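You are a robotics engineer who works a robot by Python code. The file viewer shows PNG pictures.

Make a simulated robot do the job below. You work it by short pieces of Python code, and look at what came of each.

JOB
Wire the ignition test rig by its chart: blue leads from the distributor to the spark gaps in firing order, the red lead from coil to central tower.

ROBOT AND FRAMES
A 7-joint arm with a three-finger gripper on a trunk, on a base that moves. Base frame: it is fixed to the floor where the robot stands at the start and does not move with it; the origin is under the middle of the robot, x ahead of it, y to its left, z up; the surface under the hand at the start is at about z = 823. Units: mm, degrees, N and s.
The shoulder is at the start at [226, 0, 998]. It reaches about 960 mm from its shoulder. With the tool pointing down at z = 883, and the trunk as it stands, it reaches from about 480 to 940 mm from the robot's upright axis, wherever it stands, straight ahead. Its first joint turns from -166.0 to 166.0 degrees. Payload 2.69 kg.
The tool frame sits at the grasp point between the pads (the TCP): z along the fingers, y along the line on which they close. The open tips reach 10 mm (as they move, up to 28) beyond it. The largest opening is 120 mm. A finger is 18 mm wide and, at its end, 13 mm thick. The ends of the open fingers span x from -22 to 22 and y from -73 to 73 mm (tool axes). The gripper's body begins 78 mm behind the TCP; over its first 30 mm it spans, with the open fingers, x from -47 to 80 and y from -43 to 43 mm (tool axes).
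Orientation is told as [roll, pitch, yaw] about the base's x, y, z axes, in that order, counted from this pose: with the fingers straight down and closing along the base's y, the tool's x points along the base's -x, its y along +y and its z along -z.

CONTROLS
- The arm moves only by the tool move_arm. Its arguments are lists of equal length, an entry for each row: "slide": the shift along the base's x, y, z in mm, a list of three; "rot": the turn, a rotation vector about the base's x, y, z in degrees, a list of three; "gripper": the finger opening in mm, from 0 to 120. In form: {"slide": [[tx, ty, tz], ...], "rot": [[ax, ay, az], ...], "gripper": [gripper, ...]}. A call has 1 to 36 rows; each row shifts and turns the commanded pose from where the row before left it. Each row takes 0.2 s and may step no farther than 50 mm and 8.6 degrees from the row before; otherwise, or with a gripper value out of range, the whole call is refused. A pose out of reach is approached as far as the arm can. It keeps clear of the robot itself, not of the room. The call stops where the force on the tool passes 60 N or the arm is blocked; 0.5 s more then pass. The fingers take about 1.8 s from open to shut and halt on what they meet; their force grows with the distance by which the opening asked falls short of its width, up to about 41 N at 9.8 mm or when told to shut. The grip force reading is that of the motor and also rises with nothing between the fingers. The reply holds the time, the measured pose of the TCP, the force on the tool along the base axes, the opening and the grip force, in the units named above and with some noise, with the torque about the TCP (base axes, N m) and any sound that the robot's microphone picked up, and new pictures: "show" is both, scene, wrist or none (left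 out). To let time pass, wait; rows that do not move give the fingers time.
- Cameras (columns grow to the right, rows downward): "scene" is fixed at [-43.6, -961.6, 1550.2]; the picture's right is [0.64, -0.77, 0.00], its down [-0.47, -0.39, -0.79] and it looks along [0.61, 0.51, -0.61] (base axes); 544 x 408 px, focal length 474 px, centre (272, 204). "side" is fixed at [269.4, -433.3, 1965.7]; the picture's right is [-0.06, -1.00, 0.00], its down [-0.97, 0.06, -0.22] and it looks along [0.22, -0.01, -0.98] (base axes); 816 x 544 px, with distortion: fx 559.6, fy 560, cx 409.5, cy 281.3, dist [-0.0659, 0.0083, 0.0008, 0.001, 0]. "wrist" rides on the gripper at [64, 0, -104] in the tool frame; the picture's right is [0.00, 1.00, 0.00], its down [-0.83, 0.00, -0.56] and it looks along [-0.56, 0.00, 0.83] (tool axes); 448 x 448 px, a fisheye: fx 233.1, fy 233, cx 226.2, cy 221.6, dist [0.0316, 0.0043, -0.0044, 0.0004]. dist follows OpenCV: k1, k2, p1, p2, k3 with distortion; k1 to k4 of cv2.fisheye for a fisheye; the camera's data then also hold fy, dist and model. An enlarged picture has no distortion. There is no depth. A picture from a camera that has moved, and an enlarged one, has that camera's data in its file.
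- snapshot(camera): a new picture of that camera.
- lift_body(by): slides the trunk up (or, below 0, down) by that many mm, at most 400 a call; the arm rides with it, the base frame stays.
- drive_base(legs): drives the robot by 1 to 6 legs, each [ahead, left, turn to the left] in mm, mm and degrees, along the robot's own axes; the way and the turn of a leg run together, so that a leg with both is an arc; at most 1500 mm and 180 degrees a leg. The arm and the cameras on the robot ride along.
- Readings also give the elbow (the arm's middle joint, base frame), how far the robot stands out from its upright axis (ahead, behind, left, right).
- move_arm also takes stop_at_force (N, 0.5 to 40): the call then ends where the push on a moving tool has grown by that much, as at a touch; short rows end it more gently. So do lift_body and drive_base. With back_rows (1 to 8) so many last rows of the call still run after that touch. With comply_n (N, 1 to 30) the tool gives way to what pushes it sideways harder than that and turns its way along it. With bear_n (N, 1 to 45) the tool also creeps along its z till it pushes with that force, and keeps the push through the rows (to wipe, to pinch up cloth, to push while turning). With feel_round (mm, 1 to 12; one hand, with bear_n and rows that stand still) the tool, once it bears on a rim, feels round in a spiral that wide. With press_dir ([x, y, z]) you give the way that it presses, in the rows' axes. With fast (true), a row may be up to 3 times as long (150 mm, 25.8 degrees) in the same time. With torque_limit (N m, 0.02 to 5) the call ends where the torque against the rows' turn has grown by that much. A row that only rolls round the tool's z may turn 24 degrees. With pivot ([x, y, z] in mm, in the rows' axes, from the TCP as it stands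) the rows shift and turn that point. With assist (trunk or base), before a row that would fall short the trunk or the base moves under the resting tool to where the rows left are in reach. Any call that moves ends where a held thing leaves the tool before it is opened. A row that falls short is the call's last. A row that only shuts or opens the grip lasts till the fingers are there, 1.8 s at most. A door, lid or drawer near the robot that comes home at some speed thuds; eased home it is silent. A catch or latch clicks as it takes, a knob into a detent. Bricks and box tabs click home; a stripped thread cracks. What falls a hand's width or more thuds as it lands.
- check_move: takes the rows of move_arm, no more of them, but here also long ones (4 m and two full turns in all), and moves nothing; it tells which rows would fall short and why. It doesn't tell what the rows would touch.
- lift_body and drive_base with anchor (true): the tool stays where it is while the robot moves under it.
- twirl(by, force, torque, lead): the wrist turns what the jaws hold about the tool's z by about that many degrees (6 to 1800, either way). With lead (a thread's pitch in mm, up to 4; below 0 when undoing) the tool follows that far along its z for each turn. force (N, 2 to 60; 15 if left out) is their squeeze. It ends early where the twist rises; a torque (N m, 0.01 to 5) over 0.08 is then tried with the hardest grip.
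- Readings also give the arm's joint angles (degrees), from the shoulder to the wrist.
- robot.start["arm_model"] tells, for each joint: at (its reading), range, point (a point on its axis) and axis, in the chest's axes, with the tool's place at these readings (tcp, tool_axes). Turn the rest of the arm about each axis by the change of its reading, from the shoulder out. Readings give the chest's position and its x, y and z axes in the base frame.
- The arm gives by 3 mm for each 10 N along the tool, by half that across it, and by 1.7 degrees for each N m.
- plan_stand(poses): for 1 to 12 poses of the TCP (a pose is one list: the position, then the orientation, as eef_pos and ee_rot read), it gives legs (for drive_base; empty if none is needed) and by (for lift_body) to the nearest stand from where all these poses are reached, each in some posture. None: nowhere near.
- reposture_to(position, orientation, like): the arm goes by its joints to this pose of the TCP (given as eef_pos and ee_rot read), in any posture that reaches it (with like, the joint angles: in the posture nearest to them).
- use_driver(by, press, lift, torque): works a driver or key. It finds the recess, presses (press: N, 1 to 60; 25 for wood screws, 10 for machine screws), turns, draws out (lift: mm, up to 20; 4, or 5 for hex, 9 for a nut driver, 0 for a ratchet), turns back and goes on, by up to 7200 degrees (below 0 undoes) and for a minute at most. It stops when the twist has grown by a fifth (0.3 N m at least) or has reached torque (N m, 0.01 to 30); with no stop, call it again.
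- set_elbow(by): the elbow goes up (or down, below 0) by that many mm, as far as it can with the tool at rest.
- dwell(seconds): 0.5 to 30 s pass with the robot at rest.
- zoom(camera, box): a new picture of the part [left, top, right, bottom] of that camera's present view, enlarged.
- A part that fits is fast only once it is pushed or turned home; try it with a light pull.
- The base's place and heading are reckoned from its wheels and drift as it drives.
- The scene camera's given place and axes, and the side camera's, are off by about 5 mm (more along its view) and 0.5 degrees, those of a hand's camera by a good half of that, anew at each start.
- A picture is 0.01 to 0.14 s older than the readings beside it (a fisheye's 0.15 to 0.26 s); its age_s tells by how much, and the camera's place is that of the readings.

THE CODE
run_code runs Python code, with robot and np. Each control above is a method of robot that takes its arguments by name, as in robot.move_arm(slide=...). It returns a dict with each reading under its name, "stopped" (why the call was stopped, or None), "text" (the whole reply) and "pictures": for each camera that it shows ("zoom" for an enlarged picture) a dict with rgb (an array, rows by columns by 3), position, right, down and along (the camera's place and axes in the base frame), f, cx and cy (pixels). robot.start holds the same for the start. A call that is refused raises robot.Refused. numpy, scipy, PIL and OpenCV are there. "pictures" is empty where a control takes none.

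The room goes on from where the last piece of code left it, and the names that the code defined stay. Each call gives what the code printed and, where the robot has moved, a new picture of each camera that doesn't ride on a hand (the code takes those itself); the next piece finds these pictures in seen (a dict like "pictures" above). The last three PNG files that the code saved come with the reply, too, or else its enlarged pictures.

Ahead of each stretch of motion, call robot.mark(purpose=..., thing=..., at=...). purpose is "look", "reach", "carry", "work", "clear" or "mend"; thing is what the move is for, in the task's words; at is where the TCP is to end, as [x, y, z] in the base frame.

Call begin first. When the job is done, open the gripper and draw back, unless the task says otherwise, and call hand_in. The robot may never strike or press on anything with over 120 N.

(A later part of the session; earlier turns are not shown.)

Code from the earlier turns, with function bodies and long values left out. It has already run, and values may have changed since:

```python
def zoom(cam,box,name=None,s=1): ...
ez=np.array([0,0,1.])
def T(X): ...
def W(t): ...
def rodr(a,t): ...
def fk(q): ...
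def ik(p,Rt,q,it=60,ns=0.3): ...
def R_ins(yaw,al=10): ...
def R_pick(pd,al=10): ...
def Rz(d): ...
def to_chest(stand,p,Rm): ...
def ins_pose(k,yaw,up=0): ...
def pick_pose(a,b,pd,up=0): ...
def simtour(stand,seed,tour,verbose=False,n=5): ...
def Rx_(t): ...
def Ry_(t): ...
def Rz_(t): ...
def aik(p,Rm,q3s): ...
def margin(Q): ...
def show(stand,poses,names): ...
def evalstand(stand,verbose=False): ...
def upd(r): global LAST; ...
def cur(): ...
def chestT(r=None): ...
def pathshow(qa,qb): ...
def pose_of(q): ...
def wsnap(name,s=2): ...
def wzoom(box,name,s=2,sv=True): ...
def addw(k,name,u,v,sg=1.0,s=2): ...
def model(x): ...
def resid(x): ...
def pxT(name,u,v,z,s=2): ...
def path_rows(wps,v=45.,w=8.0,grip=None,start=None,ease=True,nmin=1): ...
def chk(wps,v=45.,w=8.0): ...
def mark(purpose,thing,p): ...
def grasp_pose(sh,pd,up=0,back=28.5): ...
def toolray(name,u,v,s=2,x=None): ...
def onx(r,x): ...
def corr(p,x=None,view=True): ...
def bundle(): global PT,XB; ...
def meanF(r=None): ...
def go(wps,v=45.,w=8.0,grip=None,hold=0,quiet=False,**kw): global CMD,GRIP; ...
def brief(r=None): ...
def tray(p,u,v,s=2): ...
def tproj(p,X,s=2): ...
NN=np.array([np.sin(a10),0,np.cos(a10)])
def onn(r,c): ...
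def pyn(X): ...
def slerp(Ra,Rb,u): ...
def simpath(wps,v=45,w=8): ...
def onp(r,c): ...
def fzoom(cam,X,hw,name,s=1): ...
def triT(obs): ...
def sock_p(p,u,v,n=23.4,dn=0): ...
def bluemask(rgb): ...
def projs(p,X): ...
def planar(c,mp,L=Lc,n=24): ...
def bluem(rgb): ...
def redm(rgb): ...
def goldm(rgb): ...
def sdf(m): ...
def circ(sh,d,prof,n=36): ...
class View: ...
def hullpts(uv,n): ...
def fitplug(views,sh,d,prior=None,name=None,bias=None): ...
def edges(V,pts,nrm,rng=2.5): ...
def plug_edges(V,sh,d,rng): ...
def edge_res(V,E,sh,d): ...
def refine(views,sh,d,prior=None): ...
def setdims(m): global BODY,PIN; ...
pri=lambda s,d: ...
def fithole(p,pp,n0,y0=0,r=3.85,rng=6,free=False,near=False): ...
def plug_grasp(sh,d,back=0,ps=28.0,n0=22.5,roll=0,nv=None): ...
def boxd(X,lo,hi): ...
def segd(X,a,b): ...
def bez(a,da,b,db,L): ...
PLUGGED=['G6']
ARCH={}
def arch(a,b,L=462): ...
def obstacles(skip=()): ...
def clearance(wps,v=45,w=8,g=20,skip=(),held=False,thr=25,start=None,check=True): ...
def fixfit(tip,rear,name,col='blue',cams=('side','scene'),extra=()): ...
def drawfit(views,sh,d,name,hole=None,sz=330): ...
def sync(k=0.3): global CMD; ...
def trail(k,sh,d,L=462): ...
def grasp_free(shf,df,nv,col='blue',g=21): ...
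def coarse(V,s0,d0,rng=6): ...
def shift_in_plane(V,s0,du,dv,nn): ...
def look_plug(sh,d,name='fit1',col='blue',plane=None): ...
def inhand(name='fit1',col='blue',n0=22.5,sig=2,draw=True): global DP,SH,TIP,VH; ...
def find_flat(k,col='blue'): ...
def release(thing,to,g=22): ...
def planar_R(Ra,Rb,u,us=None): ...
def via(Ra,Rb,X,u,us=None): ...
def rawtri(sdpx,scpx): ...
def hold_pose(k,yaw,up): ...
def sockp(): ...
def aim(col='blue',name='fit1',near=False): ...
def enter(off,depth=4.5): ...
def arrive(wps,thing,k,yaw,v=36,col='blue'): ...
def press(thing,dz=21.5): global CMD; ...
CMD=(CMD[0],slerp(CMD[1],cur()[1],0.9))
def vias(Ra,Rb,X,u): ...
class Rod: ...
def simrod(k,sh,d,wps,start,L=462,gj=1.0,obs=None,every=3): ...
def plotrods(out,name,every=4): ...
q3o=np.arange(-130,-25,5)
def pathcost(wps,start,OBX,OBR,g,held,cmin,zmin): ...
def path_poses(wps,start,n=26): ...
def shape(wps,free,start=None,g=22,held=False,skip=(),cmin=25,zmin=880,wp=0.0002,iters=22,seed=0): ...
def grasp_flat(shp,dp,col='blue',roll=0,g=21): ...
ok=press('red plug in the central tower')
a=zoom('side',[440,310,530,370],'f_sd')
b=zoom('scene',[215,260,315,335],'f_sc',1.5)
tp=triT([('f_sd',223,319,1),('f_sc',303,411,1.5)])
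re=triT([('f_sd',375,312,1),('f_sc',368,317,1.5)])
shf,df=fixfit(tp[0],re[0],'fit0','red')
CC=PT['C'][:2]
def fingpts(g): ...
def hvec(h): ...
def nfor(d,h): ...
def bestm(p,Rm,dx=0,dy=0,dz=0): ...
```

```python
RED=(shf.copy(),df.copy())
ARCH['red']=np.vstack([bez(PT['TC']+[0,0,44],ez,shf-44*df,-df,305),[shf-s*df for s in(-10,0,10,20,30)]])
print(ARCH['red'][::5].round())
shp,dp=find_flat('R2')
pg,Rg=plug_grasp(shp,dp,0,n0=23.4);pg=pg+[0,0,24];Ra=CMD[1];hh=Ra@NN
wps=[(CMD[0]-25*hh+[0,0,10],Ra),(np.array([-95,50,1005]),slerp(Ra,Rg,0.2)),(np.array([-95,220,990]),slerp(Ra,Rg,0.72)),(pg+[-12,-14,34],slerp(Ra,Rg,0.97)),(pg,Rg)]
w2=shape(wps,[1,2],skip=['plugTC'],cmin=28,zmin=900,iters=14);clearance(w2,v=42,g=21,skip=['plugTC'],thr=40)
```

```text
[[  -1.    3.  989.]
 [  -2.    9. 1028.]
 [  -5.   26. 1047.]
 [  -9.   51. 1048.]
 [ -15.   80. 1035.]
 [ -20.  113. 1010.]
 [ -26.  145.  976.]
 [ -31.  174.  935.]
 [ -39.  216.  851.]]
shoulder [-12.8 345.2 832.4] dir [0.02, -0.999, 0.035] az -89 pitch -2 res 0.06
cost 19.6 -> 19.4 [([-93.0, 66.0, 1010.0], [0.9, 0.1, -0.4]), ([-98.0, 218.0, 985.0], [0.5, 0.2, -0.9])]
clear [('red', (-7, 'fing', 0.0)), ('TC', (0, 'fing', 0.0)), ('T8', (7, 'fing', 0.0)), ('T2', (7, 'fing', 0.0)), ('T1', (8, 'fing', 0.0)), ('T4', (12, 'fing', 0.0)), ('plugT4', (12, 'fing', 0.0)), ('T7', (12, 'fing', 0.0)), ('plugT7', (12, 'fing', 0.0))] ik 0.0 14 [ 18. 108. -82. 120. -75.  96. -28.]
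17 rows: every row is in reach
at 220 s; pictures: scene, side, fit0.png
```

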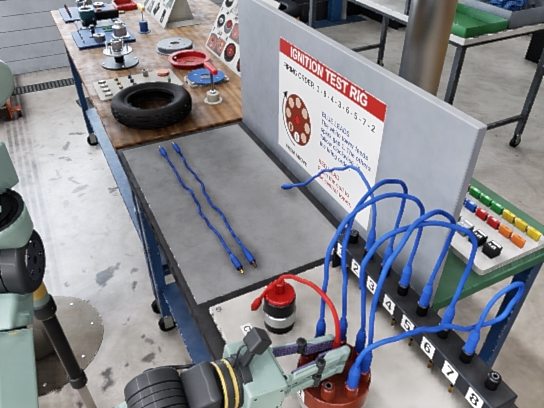

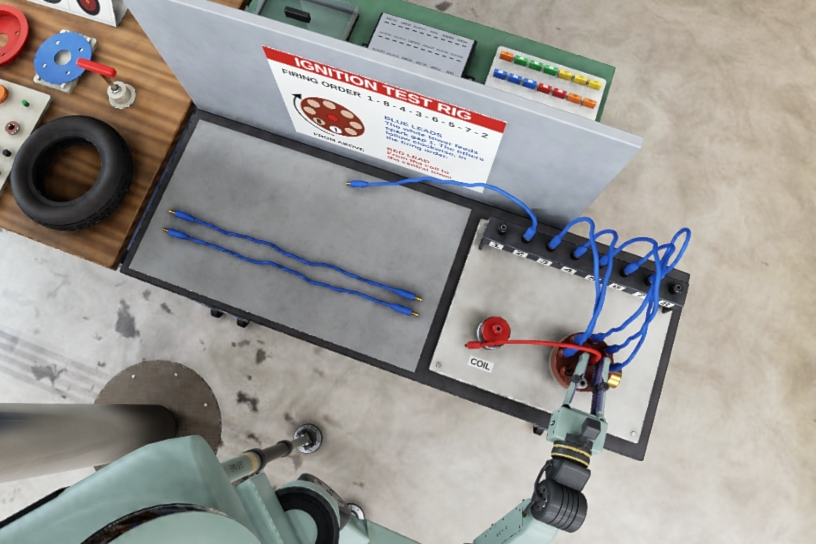

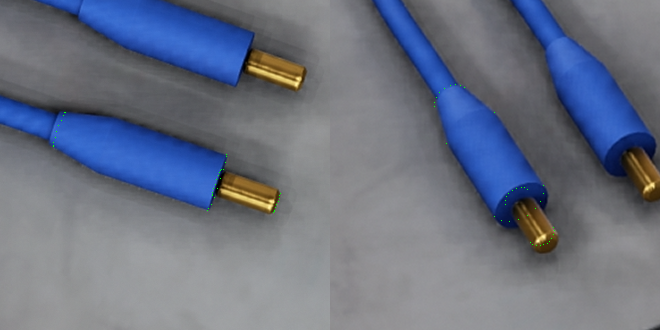

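```python
mark('reach','seventh blue lead, right plug',pg-[0,0,24])
go(w2,v=42,hold=2);sync()
print(grasp_flat(shp,dp,g=20))
pG,RG=hold_pose('T8',3,10);Ra=CMD[1]
wc=[via(Ra,RG,[-14,345,875],0.03),via(Ra,RG,[-42,295,950],0.28,0.22),via(Ra,RG,[-68,185,988],0.66,0.55),via(Ra,RG,[-60,80,986],0.95,0.9),via(Ra,RG,[-40,40,981],1,1),(pG,RG)]
clearance(wc+[(pG-[0,0,27],RG)],v=36,g=15,held=True,thr=40)
```

```text
t 223.7 T [-13.5 371.8 879.4] F [ 0.2 -0.1 -0.5] open 20.4 0.1 q [18, 106, -81, 120, -76, 98, -28] el [-207, 105, 1105] stop None
    meas-cmd [-0.1 -1.5  1.5] [-0.1 -0.  -0.1]
seen-expected (p,y,n) [0.3 1.8 0. ] angles [0.3 1.5] res 0.03
dz by vision 0.0
t 225.0 T [-10.5 372.9 854.6] F [-0.  -0.4  1.6] open 20.4 0.2 q [17, 105, -84, 120, -79, 96, -28] el [-201, 104, 1094] stop None
    meas-cmd [ 1.2 -0.1  1.1] [-0.1 -0.1  0.1]
t 226.4 T [-10.4 373.1 854.1] F [ 0.4 -0.5  2. ] open 14.5 41.1 q [17, 105, -84, 120, -79, 96, -28] el [-200, 106, 1090] stop None
    meas-cmd [1.3 0.2 0.6] [-0.1 -0.1  0.1]
in hand: shoulder [27.4 -0.3 23.9] tip [43.5 -0.4 24.2] angles [-0.1  1.1] res 0.045
True
clear [('T8', (-15, 'held', 1.0)), ('T1', (4, 'fing', 1.0)), ('plugT4', (16, 'fing', 1.0)), ('plugTC', (16, 'fing', 1.0)), ('T4', (17, 'held', 1.0)), ('red', (19, 'fing', 0.96)), ('a4', (19, 'fing', 1.0)), ('TC', (22, 'fing', 1.0)), ('T2', (31, 'fing', 1.0))] ik 0.0 16 [ 81.  50. -61. 127. -93.  56. -15.]
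18 rows: every row is in reach
at 226 s; pictures: scene, side, fit0.png, fit1.png
```

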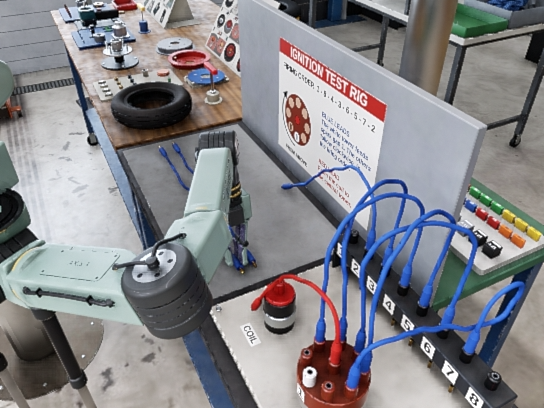

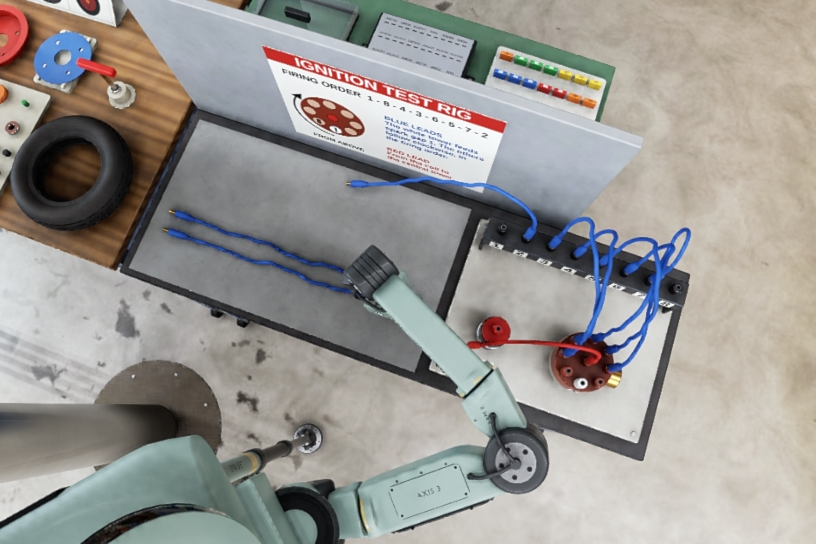

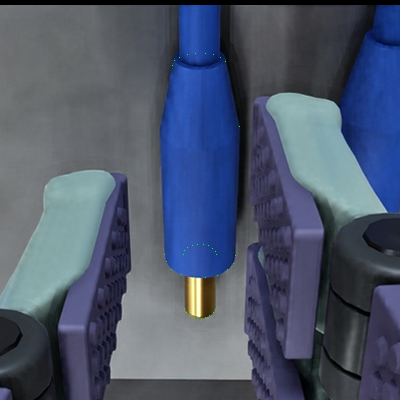

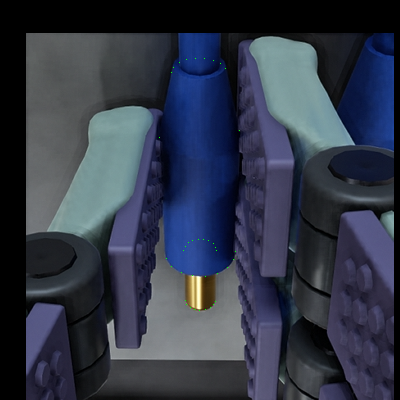

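```python
off=arrive(wc,'blue lead to the distributor tower for gap 8','T8',3,v=36)
```

```text
t 230.5 T [-54.7  31.3 999.7] F [ 0.3 -0.5 -0.7] open 14.7 41.2 q [76, 50, -54, 127, -94, 60, -12] el [-524, 108, 782] stop None
    meas-cmd [-0.4 -0.4  0.3] [-0.2  0.   0.1]
in hand: shoulder [27.5 -0.3 23.8] tip [43.6 -0.3 23.9] angles [-0.   0.3] res 0.024
hole-tip (p,y,n) [10.1  0.1  0.6] r 3.986 score 8.6
t 232.3 T [-54.2  32.3 986.2] F [-0.4  0.6  2.1] open 14.7 40.5 q [77, 48, -56, 127, -94, 60, -14] el [-522, 115, 769] stop None
    meas-cmd [-0.3  0.9  1.3] [-0.1 -0.1  0.1]
[39.6 -0.3 24.4] [43.6 -0.3 23.9]
at 232 s; pictures: scene, side, fit0.png, we.png
```

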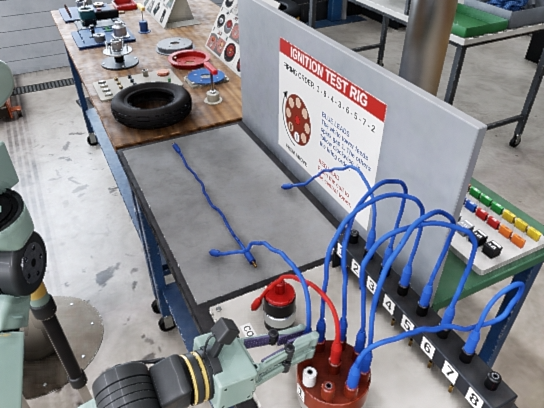

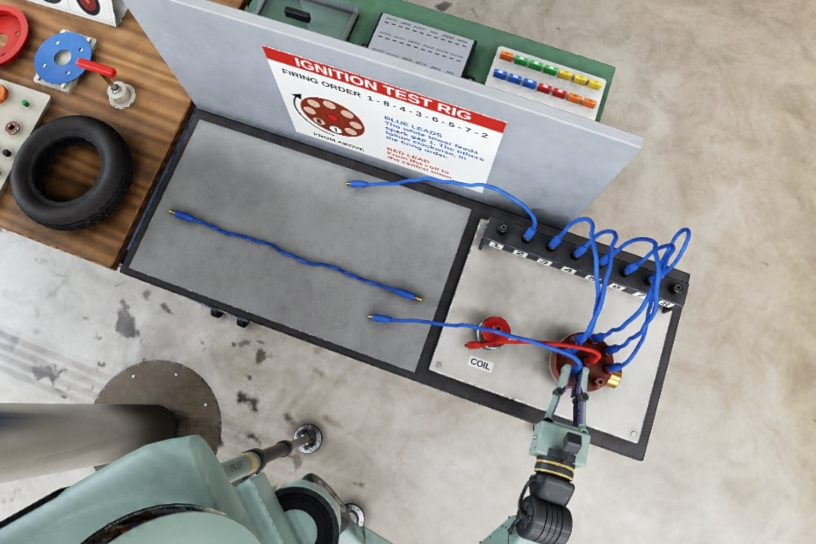

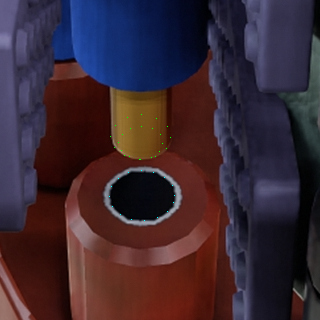

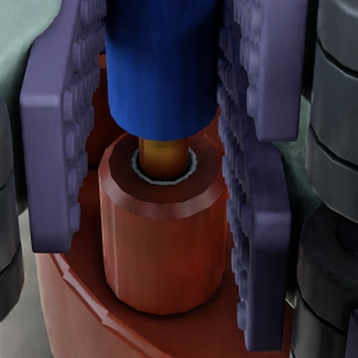

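```python
ok=press('blue plug in the tower for gap 8');print(ok)
PLUGGED.append('T8')
tp=rawtri((367,317),(209,252));re=rawtri((390,320),(223,253))
shf,df=fixfit(tp,re,'fit0')
ARCH['c']=trail('T8',shf,df)
NV2=np.array([0.05,0,-1])
pg,Rg=plug_grasp(shf,df,28,nv=NV2);Ra=CMD[1];hh=Ra@NN
wps=[(CMD[0]-20*hh+[0,0,14],Ra),(np.array([-105,60,1012]),slerp(Ra,Rg,0.2)),(np.array([-112,220,990]),slerp(Ra,Rg,0.65)),(pg+[-38,-22,50],slerp(Ra,Rg,0.9)),(plug_grasp(shf,df,50,nv=NV2)[0]-[4,0,0],Rg),(pg,Rg)]
w2=shape(wps,[1,2,3],skip=['plugT8'],iters=26);clearance(w2,v=42,g=21,skip=['plugT8'],thr=40)
```

```text
t 234.5 T [-54.3  32.1 972.3] F [ 2.9 -1.8 24.8] open 14.5 41.1 q [79, 45, -57, 128, -95, 59, -16] el [-522, 129, 756] stop None
    heard: snap
    meas-cmd [-0.3  0.4  8.9] [-0.2 -1.7 -0.4]
t 235.8 T [-53.1  30.4 974.3] F [ -0.5  -0.3 -10. ] open 14.5 41.1 q [78, 47, -56, 127, -95, 60, -14] el [-526, 118, 769] stop None
    meas-cmd [ 1.  -1.2 -3. ] [0.1 0.8 0. ]
True
[-51.7 427.9 822.7] [0.49, 0.49]
[-40.8 377.3 856.8] [5.08, 5.08]
shoulder [-48.3 411.4 834.2] dir [-0.134, 0.815, -0.564] az 99 pitch 34 res 0.04
cost 94.8 -> 21.1 [([-96.0, 71.0, 1008.0], [0.8, -0.0, -0.5]), ([-105.0, 212.0, 992.0], [0.3, -0.0, -1.0]), ([-91.0, 372.0, 948.0], [0.2, -0.1, -1.0])]
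clear [('c', (-10, 'fing', 0.0)), ('T8', (3, 'fing', 0.0)), ('T1', (6, 'fing', 0.0)), ('plugT4', (16, 'fing', 0.0)), ('plugTC', (16, 'fing', 0.0)), ('a4', (19, 'fing', 0.0)), ('red', (19, 'fing', 0.0)), ('TC', (22, 'fing', 0.0)), ('T4', (23, 'fing', 0.0))] ik 0.1 0 [  9. 121. -85. 128. -74.  96. 157.]
20 rows: every row is in reach
at 236 s; pictures: scene, side, we.png, fit0.png
```

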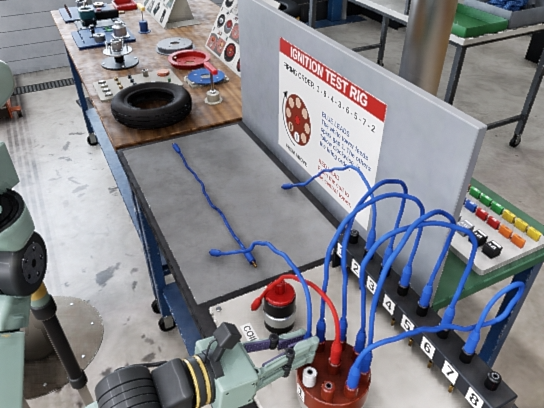

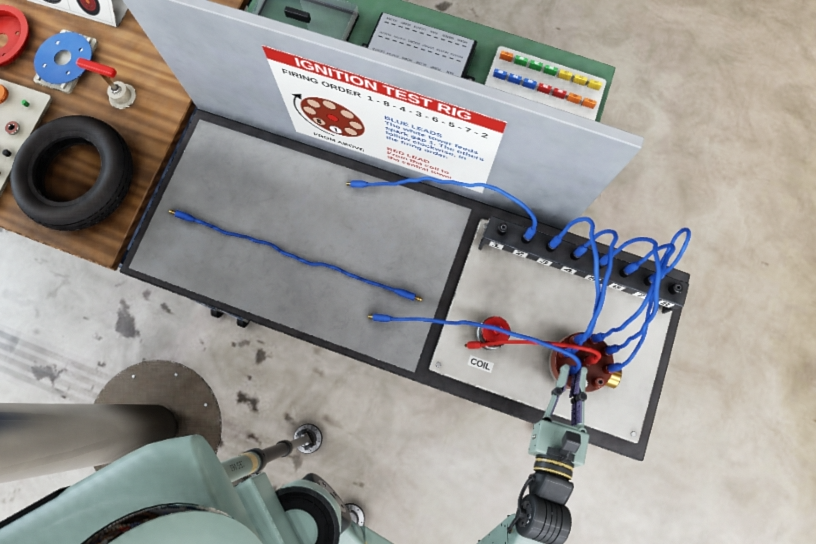

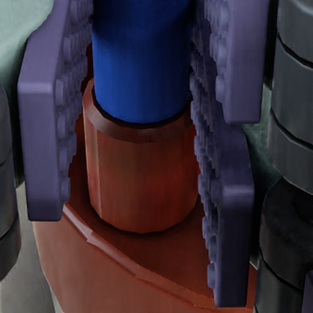

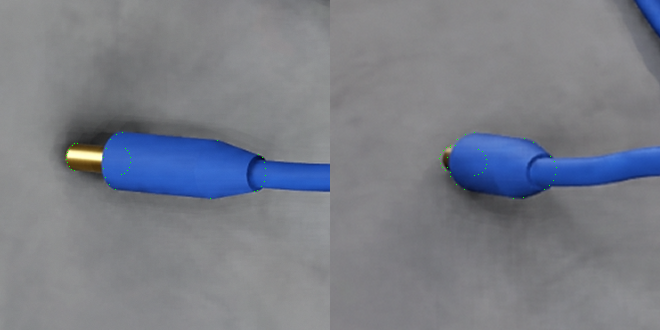

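```python
def press(thing,dz=21.0):
    global CMD
    mark('work','press home '+thing,CMD[0]-[0,0,13]);F=meanF();lat=np.clip(0.35*F[:2],-1,1)
    p1=CMD[0]+[lat[0],lat[1],0]
    r=go([(p1-[0,0,3],None),(p1-[0,0,dz],None)],v=3.2,stop_at_force=32,hold=2);snap='snap' in r['text']
    if not snap or r['stopped']: 
        wzoom([191,205,261,265],'we',0.7);return False
    F=meanF()[2];mark('work','light pull on '+thing,cur()[0])
    go([(CMD[0]+[0,0,0.1*F+9.9],None)],v=6,hold=2)
    if meanF()[2]>-2: go([(CMD[0]+[0,0,1.0+0.5*max(meanF()[2]+1,0)],None)],v=6,hold=2)
    wzoom([191,205,261,265],'we',0.7)
    return True
mark('clear','plug in the tower for gap 8',w2[1][0])
go([(CMD[0]+[0,0,-3.5],None)],hold=1)
go([(CMD[0],None)],grip=21,hold=1,quiet=True)
mark('reach','free plug of the lead for gap 8',plug_grasp(shf,df,0,nv=NV2)[0])
go(w2,v=42,hold=2);sync()
print(grasp_free(shf,df,NV2));ARCH.pop('c')
pG,RG=hold_pose('G8',22,10);Ra=CMD[1];Rmid=R_ins(12)
ARCH['leg8']=np.array([PT['T8']+[0,0,z] for z in range(44,200,10)])
wc=[(CMD[0]+[-3,0,42],slerp(Ra,Rmid,0.03)),(np.array([-65,290,1010]),slerp(Ra,Rmid,0.25)),(np.array([-125,70,1030]),slerp(Ra,Rmid,0.75)),(np.array([-85,-110,1030]),R_ins(17)),(np.array([45,-155,1030]),R_ins(22)),(pG+[-22,-10,14],RG),(pG,RG)]
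wc=shape(wc,[1,2,3],g=15,held=True,cmin=28,zmin=950,iters=18)
clearance(wc+[(pG-[0,0,27],RG)],v=40,g=15,held=True,thr=40)
def dense(v,step=7):
    s=np.r_[0,np.cumsum(np.linalg.norm(np.diff(v,axis=0),axis=1))];t=np.arange(0,s[-1],step);return np.c_[[np.interp(t,s,v[:,i]) for i in range(3)]].T
obs=np.vstack([dense(ARCH[k][:40]) for k in('a3','a4','a5','a6','a7','red')])
out=simrod('T8',CMD[0]+CMD[1]@SH,CMD[1]@DP,wc,CMD,obs=np.vstack([obs,obs]),every=8);plotrods(out,'rod',6);print(out[-1][0].round())
```

```text
t 236.8 T [-53.8  30.4 974.2] F [-0.  -0.9  4.6] open 14.5 41.3 q [78, 46, -57, 127, -95, 60, -15] el [-522, 123, 760] stop None
    meas-cmd [ 0.2 -1.2  0.4] [ 0.  -0.2 -0.1]
t 243.3 T [-51.4 411.6 894.8] F [-0.2 -0.1 -0.4] open 20.4 0.1 q [8, 116, -83, 128, -77, 102, 159] el [-178, 164, 1154] stop None
    meas-cmd [ 0.  -0.2  0.8] [-0.1 -0.1 -0.2]
seen-expected (p,y,n) [-1.4 -1.6 -0.5] angles [-0.6  1.7] res 0.02
t 245.6 T [-47.5 400.6 869.4] F [-0.2 -0.4  0.6] open 16.0 40.8 q [8, 114, -86, 129, -81, 100, 159] el [-175, 157, 1145] stop None
    meas-cmd [-1.1 -0.2 -0.6] [ 0.1 -0.1 -0. ]
in hand: shoulder [27.6 -0.3 22.3] tip [43.7 -0.2 22.7] angles [0.1 1.6] res 0.037
True
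cost 72.1 -> 33.6 [([-41.0, 326.0, 1032.0], [0.2, -0.0, -1.0]), ([-115.0, 66.0, 1030.0], [0.8, 0.3, -0.5]), ([-84.0, -97.0, 1022.0], [0.9, 0.3, -0.3])]
clear [('G8', (-14, 'held', 1.0)), ('rail', (10, 'held', 1.0)), ('plugG7', (20, 'fing', 1.0)), ('G7', (22, 'fing', 1.0)), ('a7', (24, 'fing', 0.98))] ik 0.0 7 [ 30.  75. -38.  40. -69.  72. -67.]
31 rows: every row is in reach
0 [-46. 401. 870.] mid [ -27.  213. 1024.] zmax 1063.0 fing 42 twist 0
8 [ -43.  356. 1014.] mid [  -1.  157. 1136.] zmax 1139.0 fing 39 twist -23
16 [ -56.  262. 1032.] mid [  30.   97. 1167.] zmax 1167.0 fing 39 twist -62
24 [ -99.  152. 1031.] mid [  16.   50. 1188.] zmax 1191.0 fing 40 twist -45
32 [-113.   26. 1028.] mid [   9.   -7. 1192.] zmax 1201.0 fing 40 twist 41
40 [ -78. -105. 1022.] mid [  18.  -32. 1189.] zmax 1196.0 fing 41 twist 200
48 [  56. -155. 1030.] mid [  62.  -20. 1179.] zmax 1189.0 fing 42 twist 295
55 [ 171. -128. 1000.] mid [  69.  -38. 1159.] zmax 1160.0 fing 40 twist 368
[[ -32.   33.  989.]
 [ -31.   33. 1012.]
 [ -27.   32. 1035.]
 [ -21.   30. 1057.]
 [ -14.   26. 1078.]
 [  -4.   20. 1099.]
 [   7.   12. 1117.]
 [  21.    2. 1133.]
 [  36.  -10. 1146.]
 [  52.  -24. 1155.]
 [  69.  -38. 1159.]
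 [  87.  -53. 1160.]
 [ 105.  -67. 1155.]
 [ 122.  -80. 1147.]
 [ 138.  -92. 1135.]
 [ 152. -102. 1119.]
 [ 165. -109. 1102.]
 [ 175. -115. 1082.]
 [ 183. -119. 1060.]
 [ 188. -121. 1038.]
 [ 190. -121. 1015.]]
at 246 s; pictures: scene, side, fit0.png, fit1.png, rod.png
```

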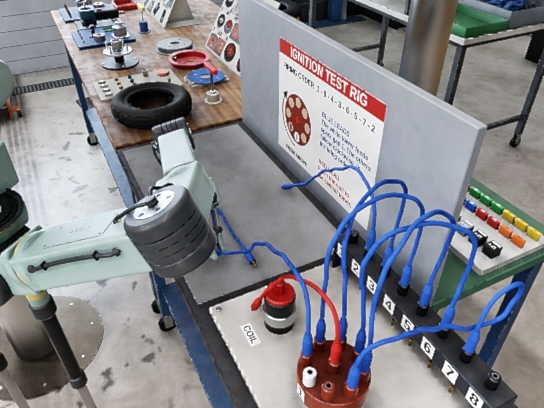

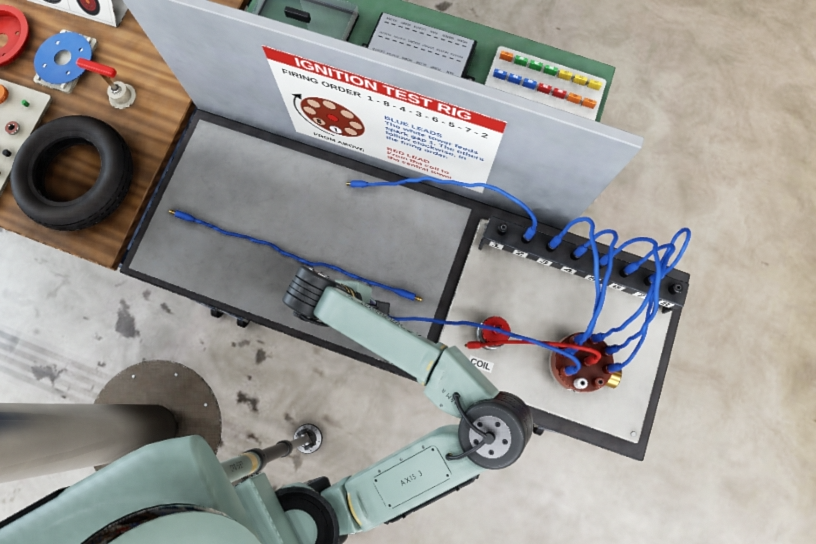

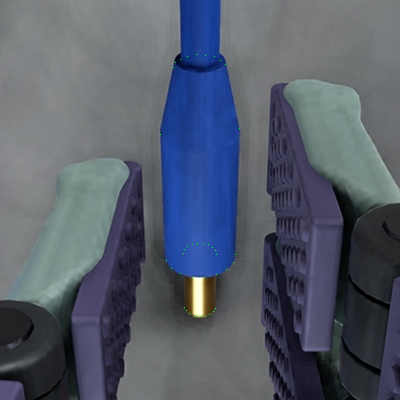

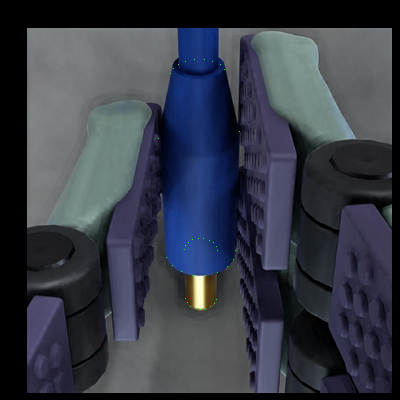

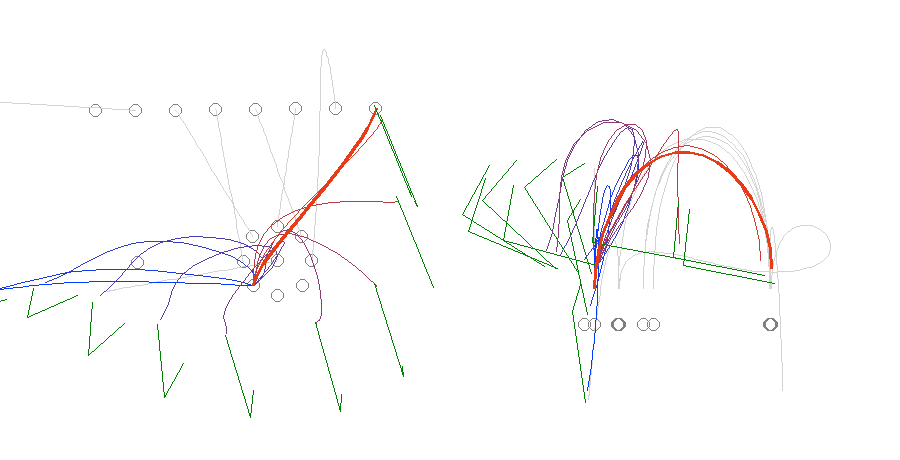

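```python
A8=out[-1][0].copy();ARCH.pop('leg8')
off=arrive(wc,'blue lead from its tower to spark gap 8','G8',22,v=40)
```

```text
t 252.3 T [ 171.3 -126.8  999.1] F [ 0.4 -0.3 -0.3] open 16.0 41.1 q [28, 77, -33, 39, -73, 74, -65] el [-271, 51, 946] stop None
    meas-cmd [ 0.5  0.9 -0.6] [ 0.  -0.1  0. ]
in hand: shoulder [28.1 -0.5 22.5] tip [44.2 -0.6 22.4] angles [-0.3 -0.2] res 0.031
hole-tip (p,y,n) [9.1 1.6 1.7] r 4.013 score 9.19
t 253.9 T [ 171.7 -128.1  989.3] F [-2.2  0.4  4.8] open 16.0 40.5 q [28, 77, -33, 38, -73, 74, -67] el [-268, 55, 944] stop None
    meas-cmd [-1.3  0.3  3.4] [ 0.1 -0.1  0.1]
[41.6 -0.7 20.9] [44.2 -0.6 22.4]
at 254 s; pictures: scene, side, fit0.png, we.png
```

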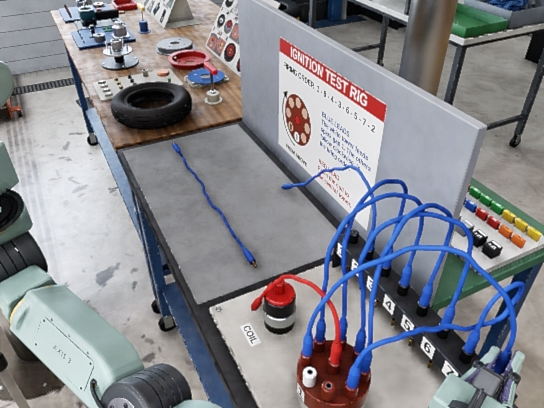

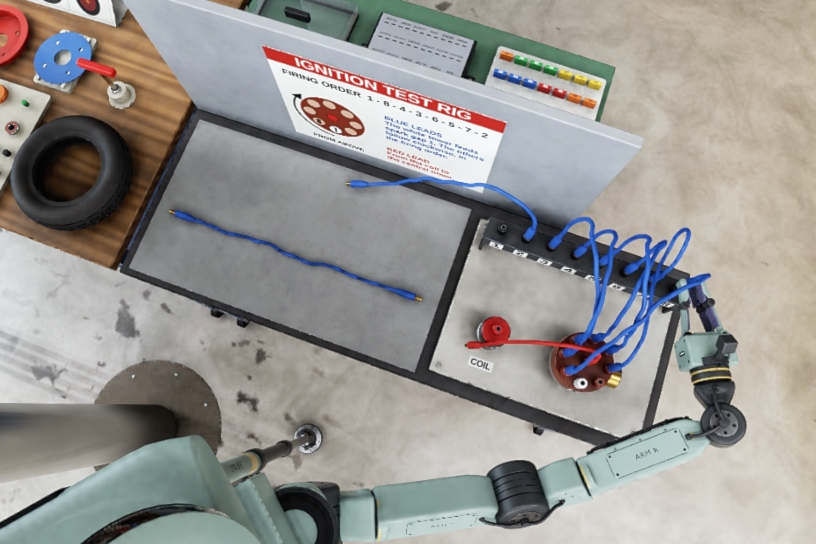

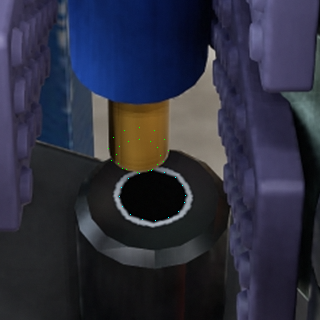

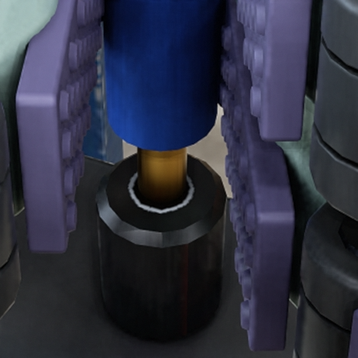

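```python
ok=press('blue plug in spark gap 8',22.5);print(ok)
PLUGGED.append('G8');ARCH['a8']=A8
tp=rawtri((345,184),(280,188));re=rawtri((368,185),(295,185))
shf,df=fixfit(tp,re,'fit0')
```

```text
t 256.1 T [ 170.9 -128.8  974.2] F [ 0.2 -2.7 16.1] open 16.0 40.6 q [28, 75, -33, 39, -72, 73, -68] el [-269, 55, 929] stop None
    heard: snap
    meas-cmd [-1.4 -0.6 10.8] [ 0.  -1.2 -0.1]
t 257.0 T [ 171.3 -127.6  975. ] F [-2.2 -0.6 -0.5] open 16.0 40.2 q [28, 76, -34, 38, -73, 74, -68] el [-268, 56, 934] stop None
    meas-cmd [-0.9  0.6  0.1] [0.  0.1 0. ]
t 257.7 T [ 171.5 -127.6  975.2] F [-3.5 -0.2 -2.5] open 16.0 40.7 q [28, 76, -34, 38, -73, 74, -67] el [-272, 54, 937] stop None
    meas-cmd [-0.7  0.6 -1. ] [0.1 0.3 0.1]
True
[205.5 581.  817.8] [0.78, 0.78]
[210.9 521.9 861.6] [4.93, 4.93]
shoulder [206.6 561.8 833.7] dir [-0.043, 0.826, -0.562] az 93 pitch 34 res 0.08
at 258 s; pictures: scene, side, we.png, fit0.png
```

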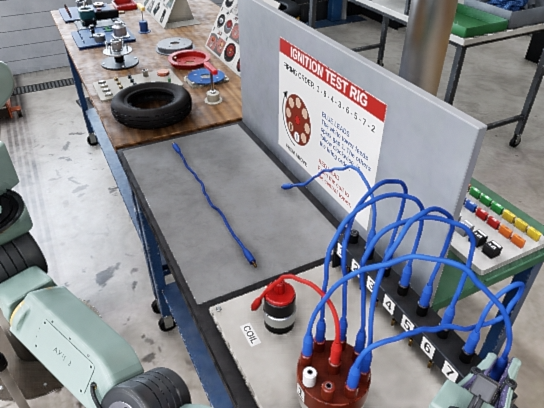

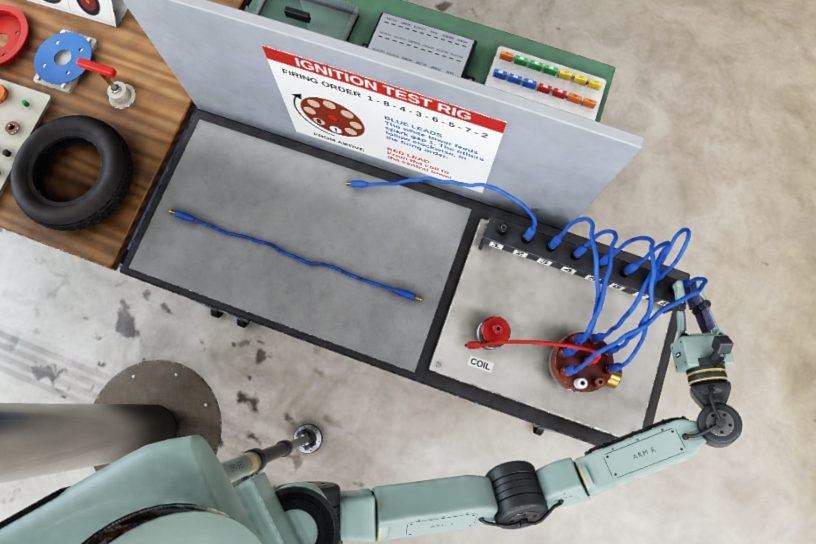

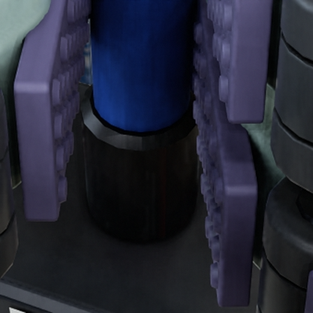

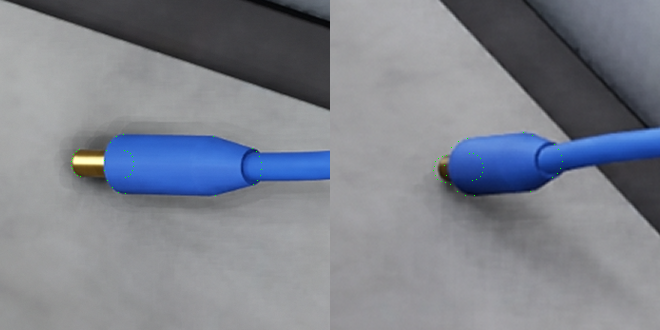

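```python
NV=np.array([0.2,0,-1])
pg,Rg=plug_grasp(shf,df,28,nv=NV);Ra=CMD[1];hh=Ra@NN;Rm_=R_ins(12)
ARCH['c2']=trail('G2',shf,df)
wps=[(CMD[0]-25*hh+[0,0,8],Ra),(np.array([40,-155,1005]),Ra),(np.array([-90,-90,1012]),R_ins(15,18)),(np.array([-108,70,1015]),slerp(Rm_,Rg,0.25)),(np.array([-10,310,1020]),slerp(Rm_,Rg,0.65)),(pg+[-50,-20,50],slerp(Rm_,Rg,0.92)),(plug_grasp(shf,df,50,nv=NV)[0]-[4,0,0],Rg),(pg,Rg)]
w2=shape(wps,[1,2,3,4],skip=['plugG8'],cmin=30,zmin=930,iters=20);clearance(w2,v=45,g=21,skip=['plugG8'],thr=40)
```

```text
cost 52.4 -> 30.2 [([38.0, -147.0, 996.0], [0.9, 0.3, -0.3]), ([-77.0, -93.0, 1010.0], [0.9, 0.2, -0.5]), ([-112.0, 61.0, 1027.0], [0.7, 0.0, -0.7]), ([11.0, 288.0, 1028.0], [0.6, -0.1, -0.8])]
clear [('G8', (2, 'fing', 0.0)), ('a8', (14, 'fing', 0.01)), ('c2', (15, 'fing', 1.0)), ('plugG7', (18, 'fing', 0.0)), ('G7', (21, 'fing', 0.0)), ('a7', (22, 'fing', 0.0)), ('red', (28, 'fing', 0.52)), ('rail', (29, 'fing', 0.0))] ik 0.0 5 [-31. 107. -97.  70. -96. 101. 139.]
26 rows: every row is in reach
at 258 s; pictures: scene, side
```

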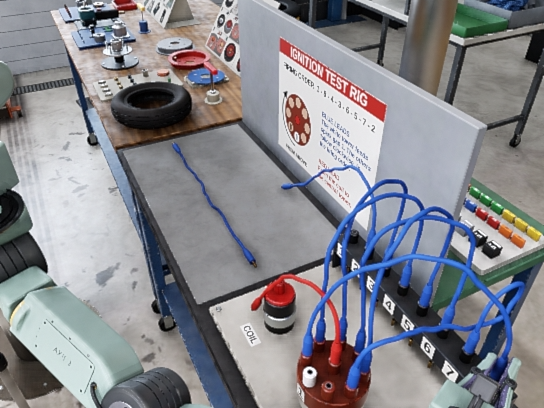

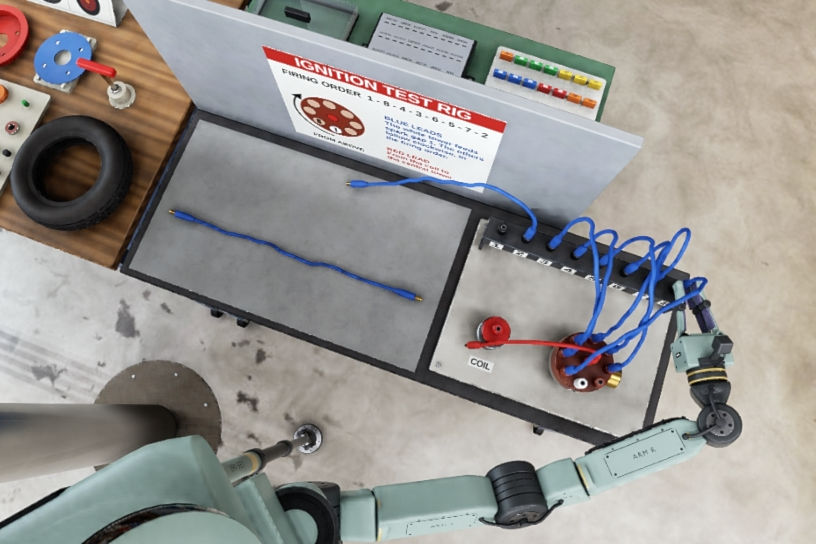

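```python
release('plug in spark gap 8',w2[1][0],g=21)
mark('reach','free plug of the lead in gap 2',plug_grasp(shf,df,0,nv=NV)[0])
go(w2,v=45,hold=2);sync()
print(grasp_free(shf,df,NV));ARCH.pop('c2')
pG,RG=hold_pose('T2',8,10);Ra=CMD[1]
wc=[(CMD[0]+[-10,0,45],slerp(Ra,RG,0.04)),(np.array([90,390,1030]),slerp(Ra,RG,0.35)),(np.array([-40,190,1075]),slerp(Ra,RG,0.6)),(np.array([-95,40,1065]),slerp(Ra,RG,0.88)),(pG+[-18,2,22],RG),(pG,RG)]
wc=shape(wc,[1,2,3],g=15,held=True,cmin=26,zmin=1000,iters=16,wp=0.0006)
clearance(wc+[(pG-[0,0,27],RG)],v=40,g=15,held=True,thr=40)
obs=np.vstack([dense(ARCH[k][:40]) for k in('a3','a4','a5','a6','a7','a8','red')])
out=simrod('G2',CMD[0]+CMD[1]@SH,CMD[1]@DP,wc,CMD,obs=obs,every=8);plotrods(out,'rod',5)
```

```text
t 264.4 T [194.7 561.4 893.6] F [ 0.6  0.1 -0.1] open 21.1 0.0 q [-30, 104, -93, 71, -100, 104, 139] el [-72, 353, 1082] stop None
    meas-cmd [-0.2  0.   1.1] [-0.2 -0.1  0. ]
seen-expected (p,y,n) [-1.7 -1.6  0.1] angles [-0.2  1.3] res 0.03
t 266.7 T [204.5 550.8 869. ] F [ 0. -0.  0.] open 14.2 41.2 q [-30, 103, -95, 70, -102, 102, 139] el [-68, 352, 1071] stop None
    meas-cmd [1.1 0.9 0.1] [ 0.2 -0.1 -0.2]
in hand: shoulder [27.2 -0.4 22.5] tip [43.3 -0.5 22.6] angles [-0.4  0.4] res 0.047
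True
cost 137.4 -> 53.9 [([133.0, 431.0, 1095.0], [0.6, -0.2, -0.8]), ([-38.0, 189.0, 1073.0], [0.6, -0.3, -0.7]), ([-99.0, 33.0, 1061.0], [0.4, 0.9, 0.0])]
clear [('T2', (-14, 'held', 1.0)), ('T1', (5, 'fing', 1.0)), ('plugT7', (13, 'fing', 1.0)), ('T7', (15, 'held', 1.0)), ('a7', (16, 'fing', 1.0)), ('plugTC', (19, 'fing', 1.0)), ('red', (22, 'fing', 1.0)), ('TC', (24, 'fing', 1.0)), ('T8', (32, 'fing', 1.0))] ik 0.0 6 [ 69.  47. -46. 112. -85.  67. -30.]
42 rows: every row is in reach
0 [203. 550. 869.] mid [ 207.  359. 1021.] zmax 1062.0 fing 43 twist 0
8 [ 170.  517. 1016.] mid [ 197.  310. 1140.] zmax 1141.0 fing 41 twist -5
16 [ 125.  418. 1094.] mid [ 183.  214. 1196.] zmax 1201.0 fing 41 twist 4
24 [  32.  291. 1084.] mid [ 140.  121. 1187.] zmax 1196.0 fing 41 twist 91
32 [ -41.  183. 1073.] mid [ 132.  102. 1181.] zmax 1186.0 fing 42 twist 159
40 [ -71.  122. 1069.] mid [ 123.  104. 1179.] zmax 1186.0 fing 43 twist 143
48 [ -92.   74. 1066.] mid [ 106.   94. 1170.] zmax 1179.0 fing 43 twist 114
56 [ -99.   32. 1061.] mid [  84.   92. 1159.] zmax 1171.0 fing 42 twist 88
64 [ -89.  -11. 1046.] mid [  78.   90. 1153.] zmax 1162.0 fing 43 twist 150
71 [-52. -31. 999.] mid [  82.   80. 1143.] zmax 1144.0 fing 43 twist 194
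at 267 s; pictures: scene, side, fit0.png, fit1.png, rod.png
```

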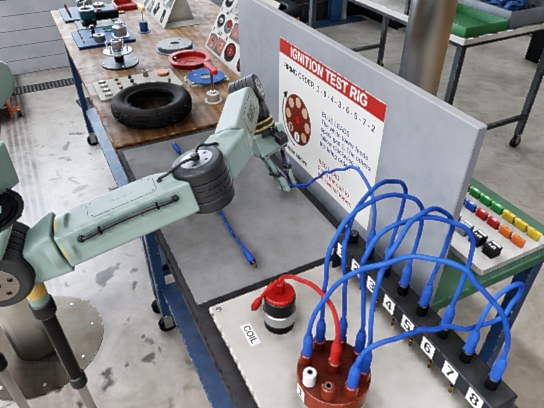

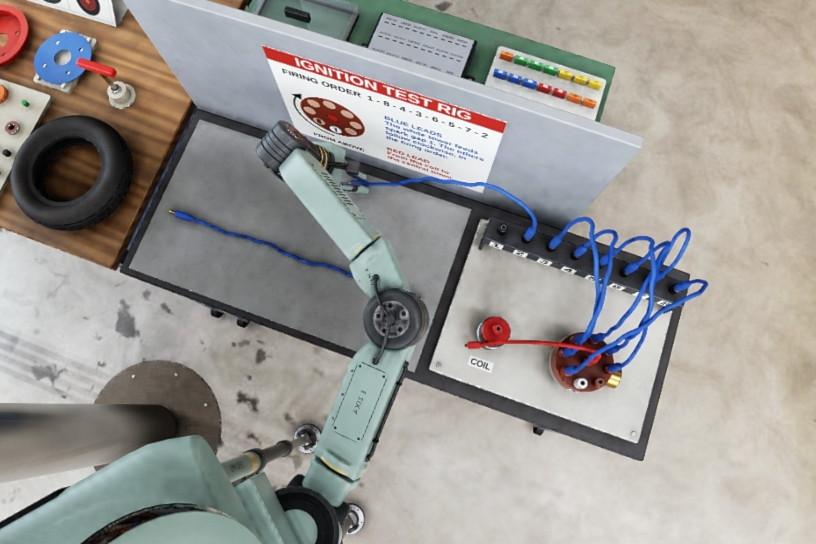

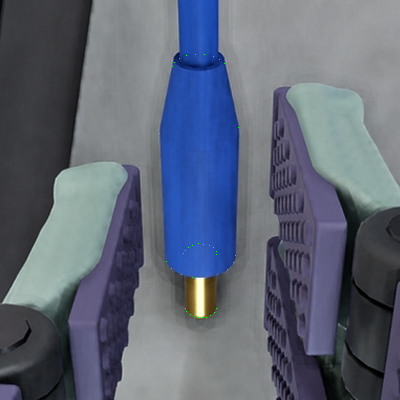

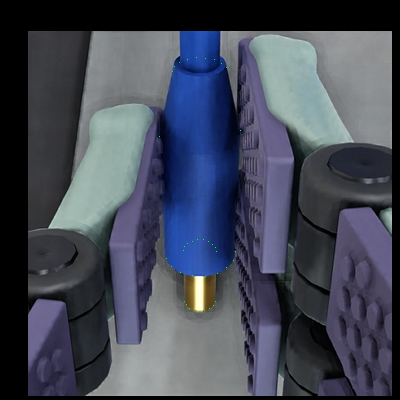

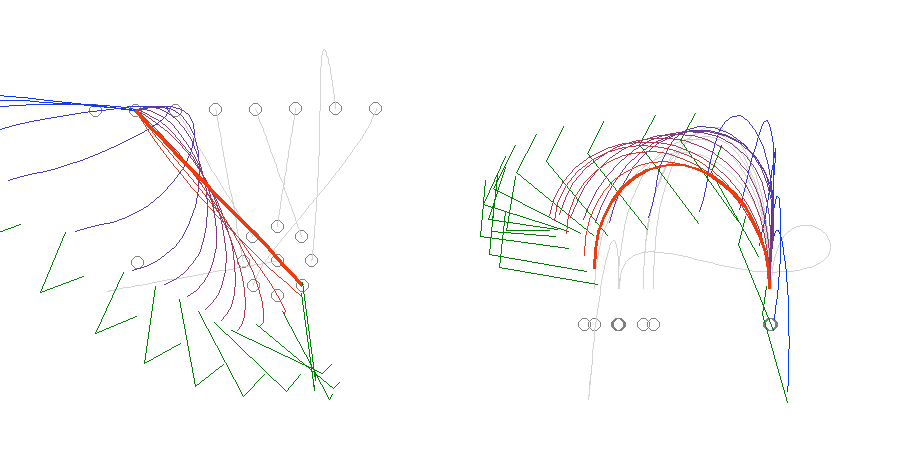

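```python
wc=[(CMD[0]+[-10,0,45],slerp(Ra,RG,0.04)),(np.array([110,390,1000]),slerp(Ra,RG,0.33)),(np.array([-30,205,1035]),slerp(Ra,R_ins(25),0.62)),(np.array([-92,45,1035]),slerp(Ra,R_ins(18),0.88)),(pG+[-16,2,18],RG),(pG,RG)]
clearance(wc+[(pG-[0,0,27],RG)],v=40,g=15,held=True,thr=40)
wc2=shape(wc,[1,2,3],g=15,held=True,cmin=24,zmin=930,iters=18,wp=0.0004,seed=1)
clearance(wc2+[(pG-[0,0,27],RG)],v=40,g=15,held=True,thr=40)
```

```text
clear [('T2', (-14, 'held', 1.0)), ('T1', (5, 'fing', 1.0)), ('plugT7', (13, 'fing', 1.0)), ('T7', (15, 'held', 1.0)), ('a7', (16, 'fing', 1.0)), ('red', (18, 'fing', 0.68)), ('plugTC', (19, 'fing', 1.0)), ('TC', (24, 'fing', 1.0)), ('plugT8', (25, 'held', 0.86))] ik 0.0 0 [ 78.  55. -58. 112. -77.  57. -32.]
23 rows: every row is in reach
cost 34.4 -> 24.0 [([108.0, 406.0, 1015.0], [0.6, -0.2, -0.8]), ([-17.0, 208.0, 1054.0], [0.8, 0.0, -0.6]), ([-100.0, 63.0, 1038.0], [0.9, 0.2, -0.4])]
clear [('T2', (-14, 'held', 1.0)), ('T1', (5, 'fing', 1.0)), ('plugT7', (13, 'fing', 1.0)), ('T7', (15, 'held', 1.0)), ('a7', (16, 'fing', 1.0)), ('plugTC', (19, 'fing', 1.0)), ('red', (22, 'fing', 1.0)), ('TC', (24, 'fing', 1.0)), ('a8', (30, 'fing', 0.88))] ik 0.0 10 [ 70.  47. -47. 112. -85.  67. -30.]
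23 rows: every row is in reach
at 267 s; pictures: scene, side
```

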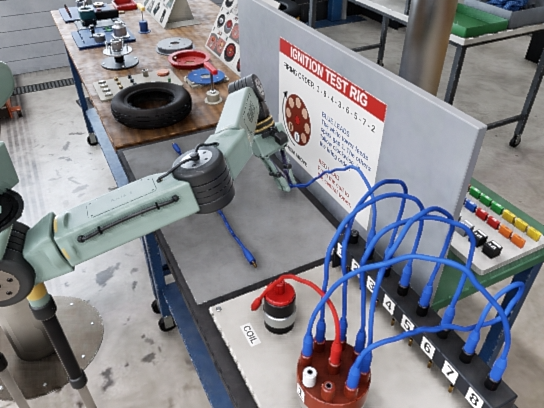

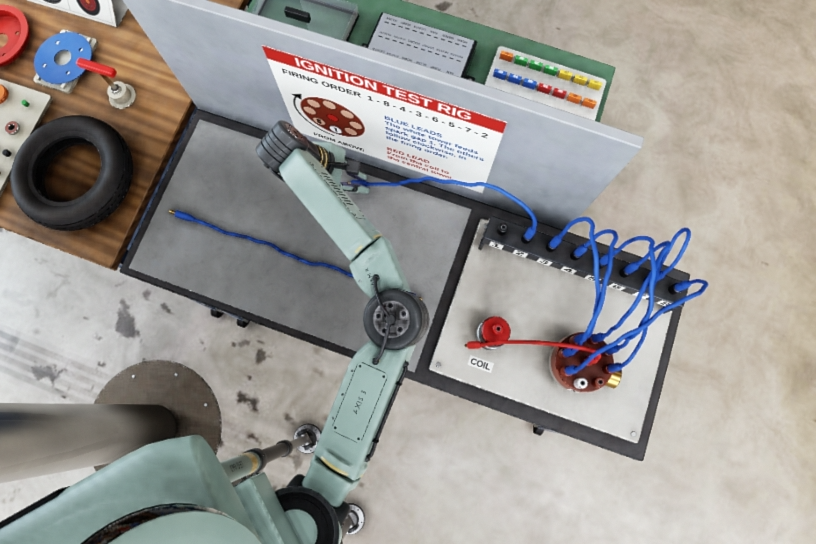

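```python
off=arrive(wc2,'blue lead from gap 2 to its distributor tower','T2',8,v=40)
```

```text
t 271.6 T [-51.7 -29.2 998.2] F [ 0.3  0.3 -0.6] open 14.9 40.7 q [68, 50, -45, 111, -84, 67, -28] el [-486, 93, 787] stop None
    meas-cmd [ 0.7  1.9 -0.7] [-0.   0.3  0.4]
in hand: shoulder [27.4 -0.5 22.4] tip [43.5 -0.7 22. ] angles [-0.7 -1.4] res 0.044
hole-tip (p,y,n) [9.3 1.  1.7] r 4.008 score 7.93
t 275.7 T [-51.6 -31.7 985.2] F [-1.1 -0.5  2.1] open 14.9 40.8 q [69, 48, -46, 111, -85, 67, -29] el [-488, 99, 778] stop None
    meas-cmd [-1.3 -0.5  0.3] [-0.1  0.2  0.2]
[39.4 -0.7 22.4] [43.5 -0.7 22. ]
at 276 s; pictures: scene, side, fit0.png, we.png
```

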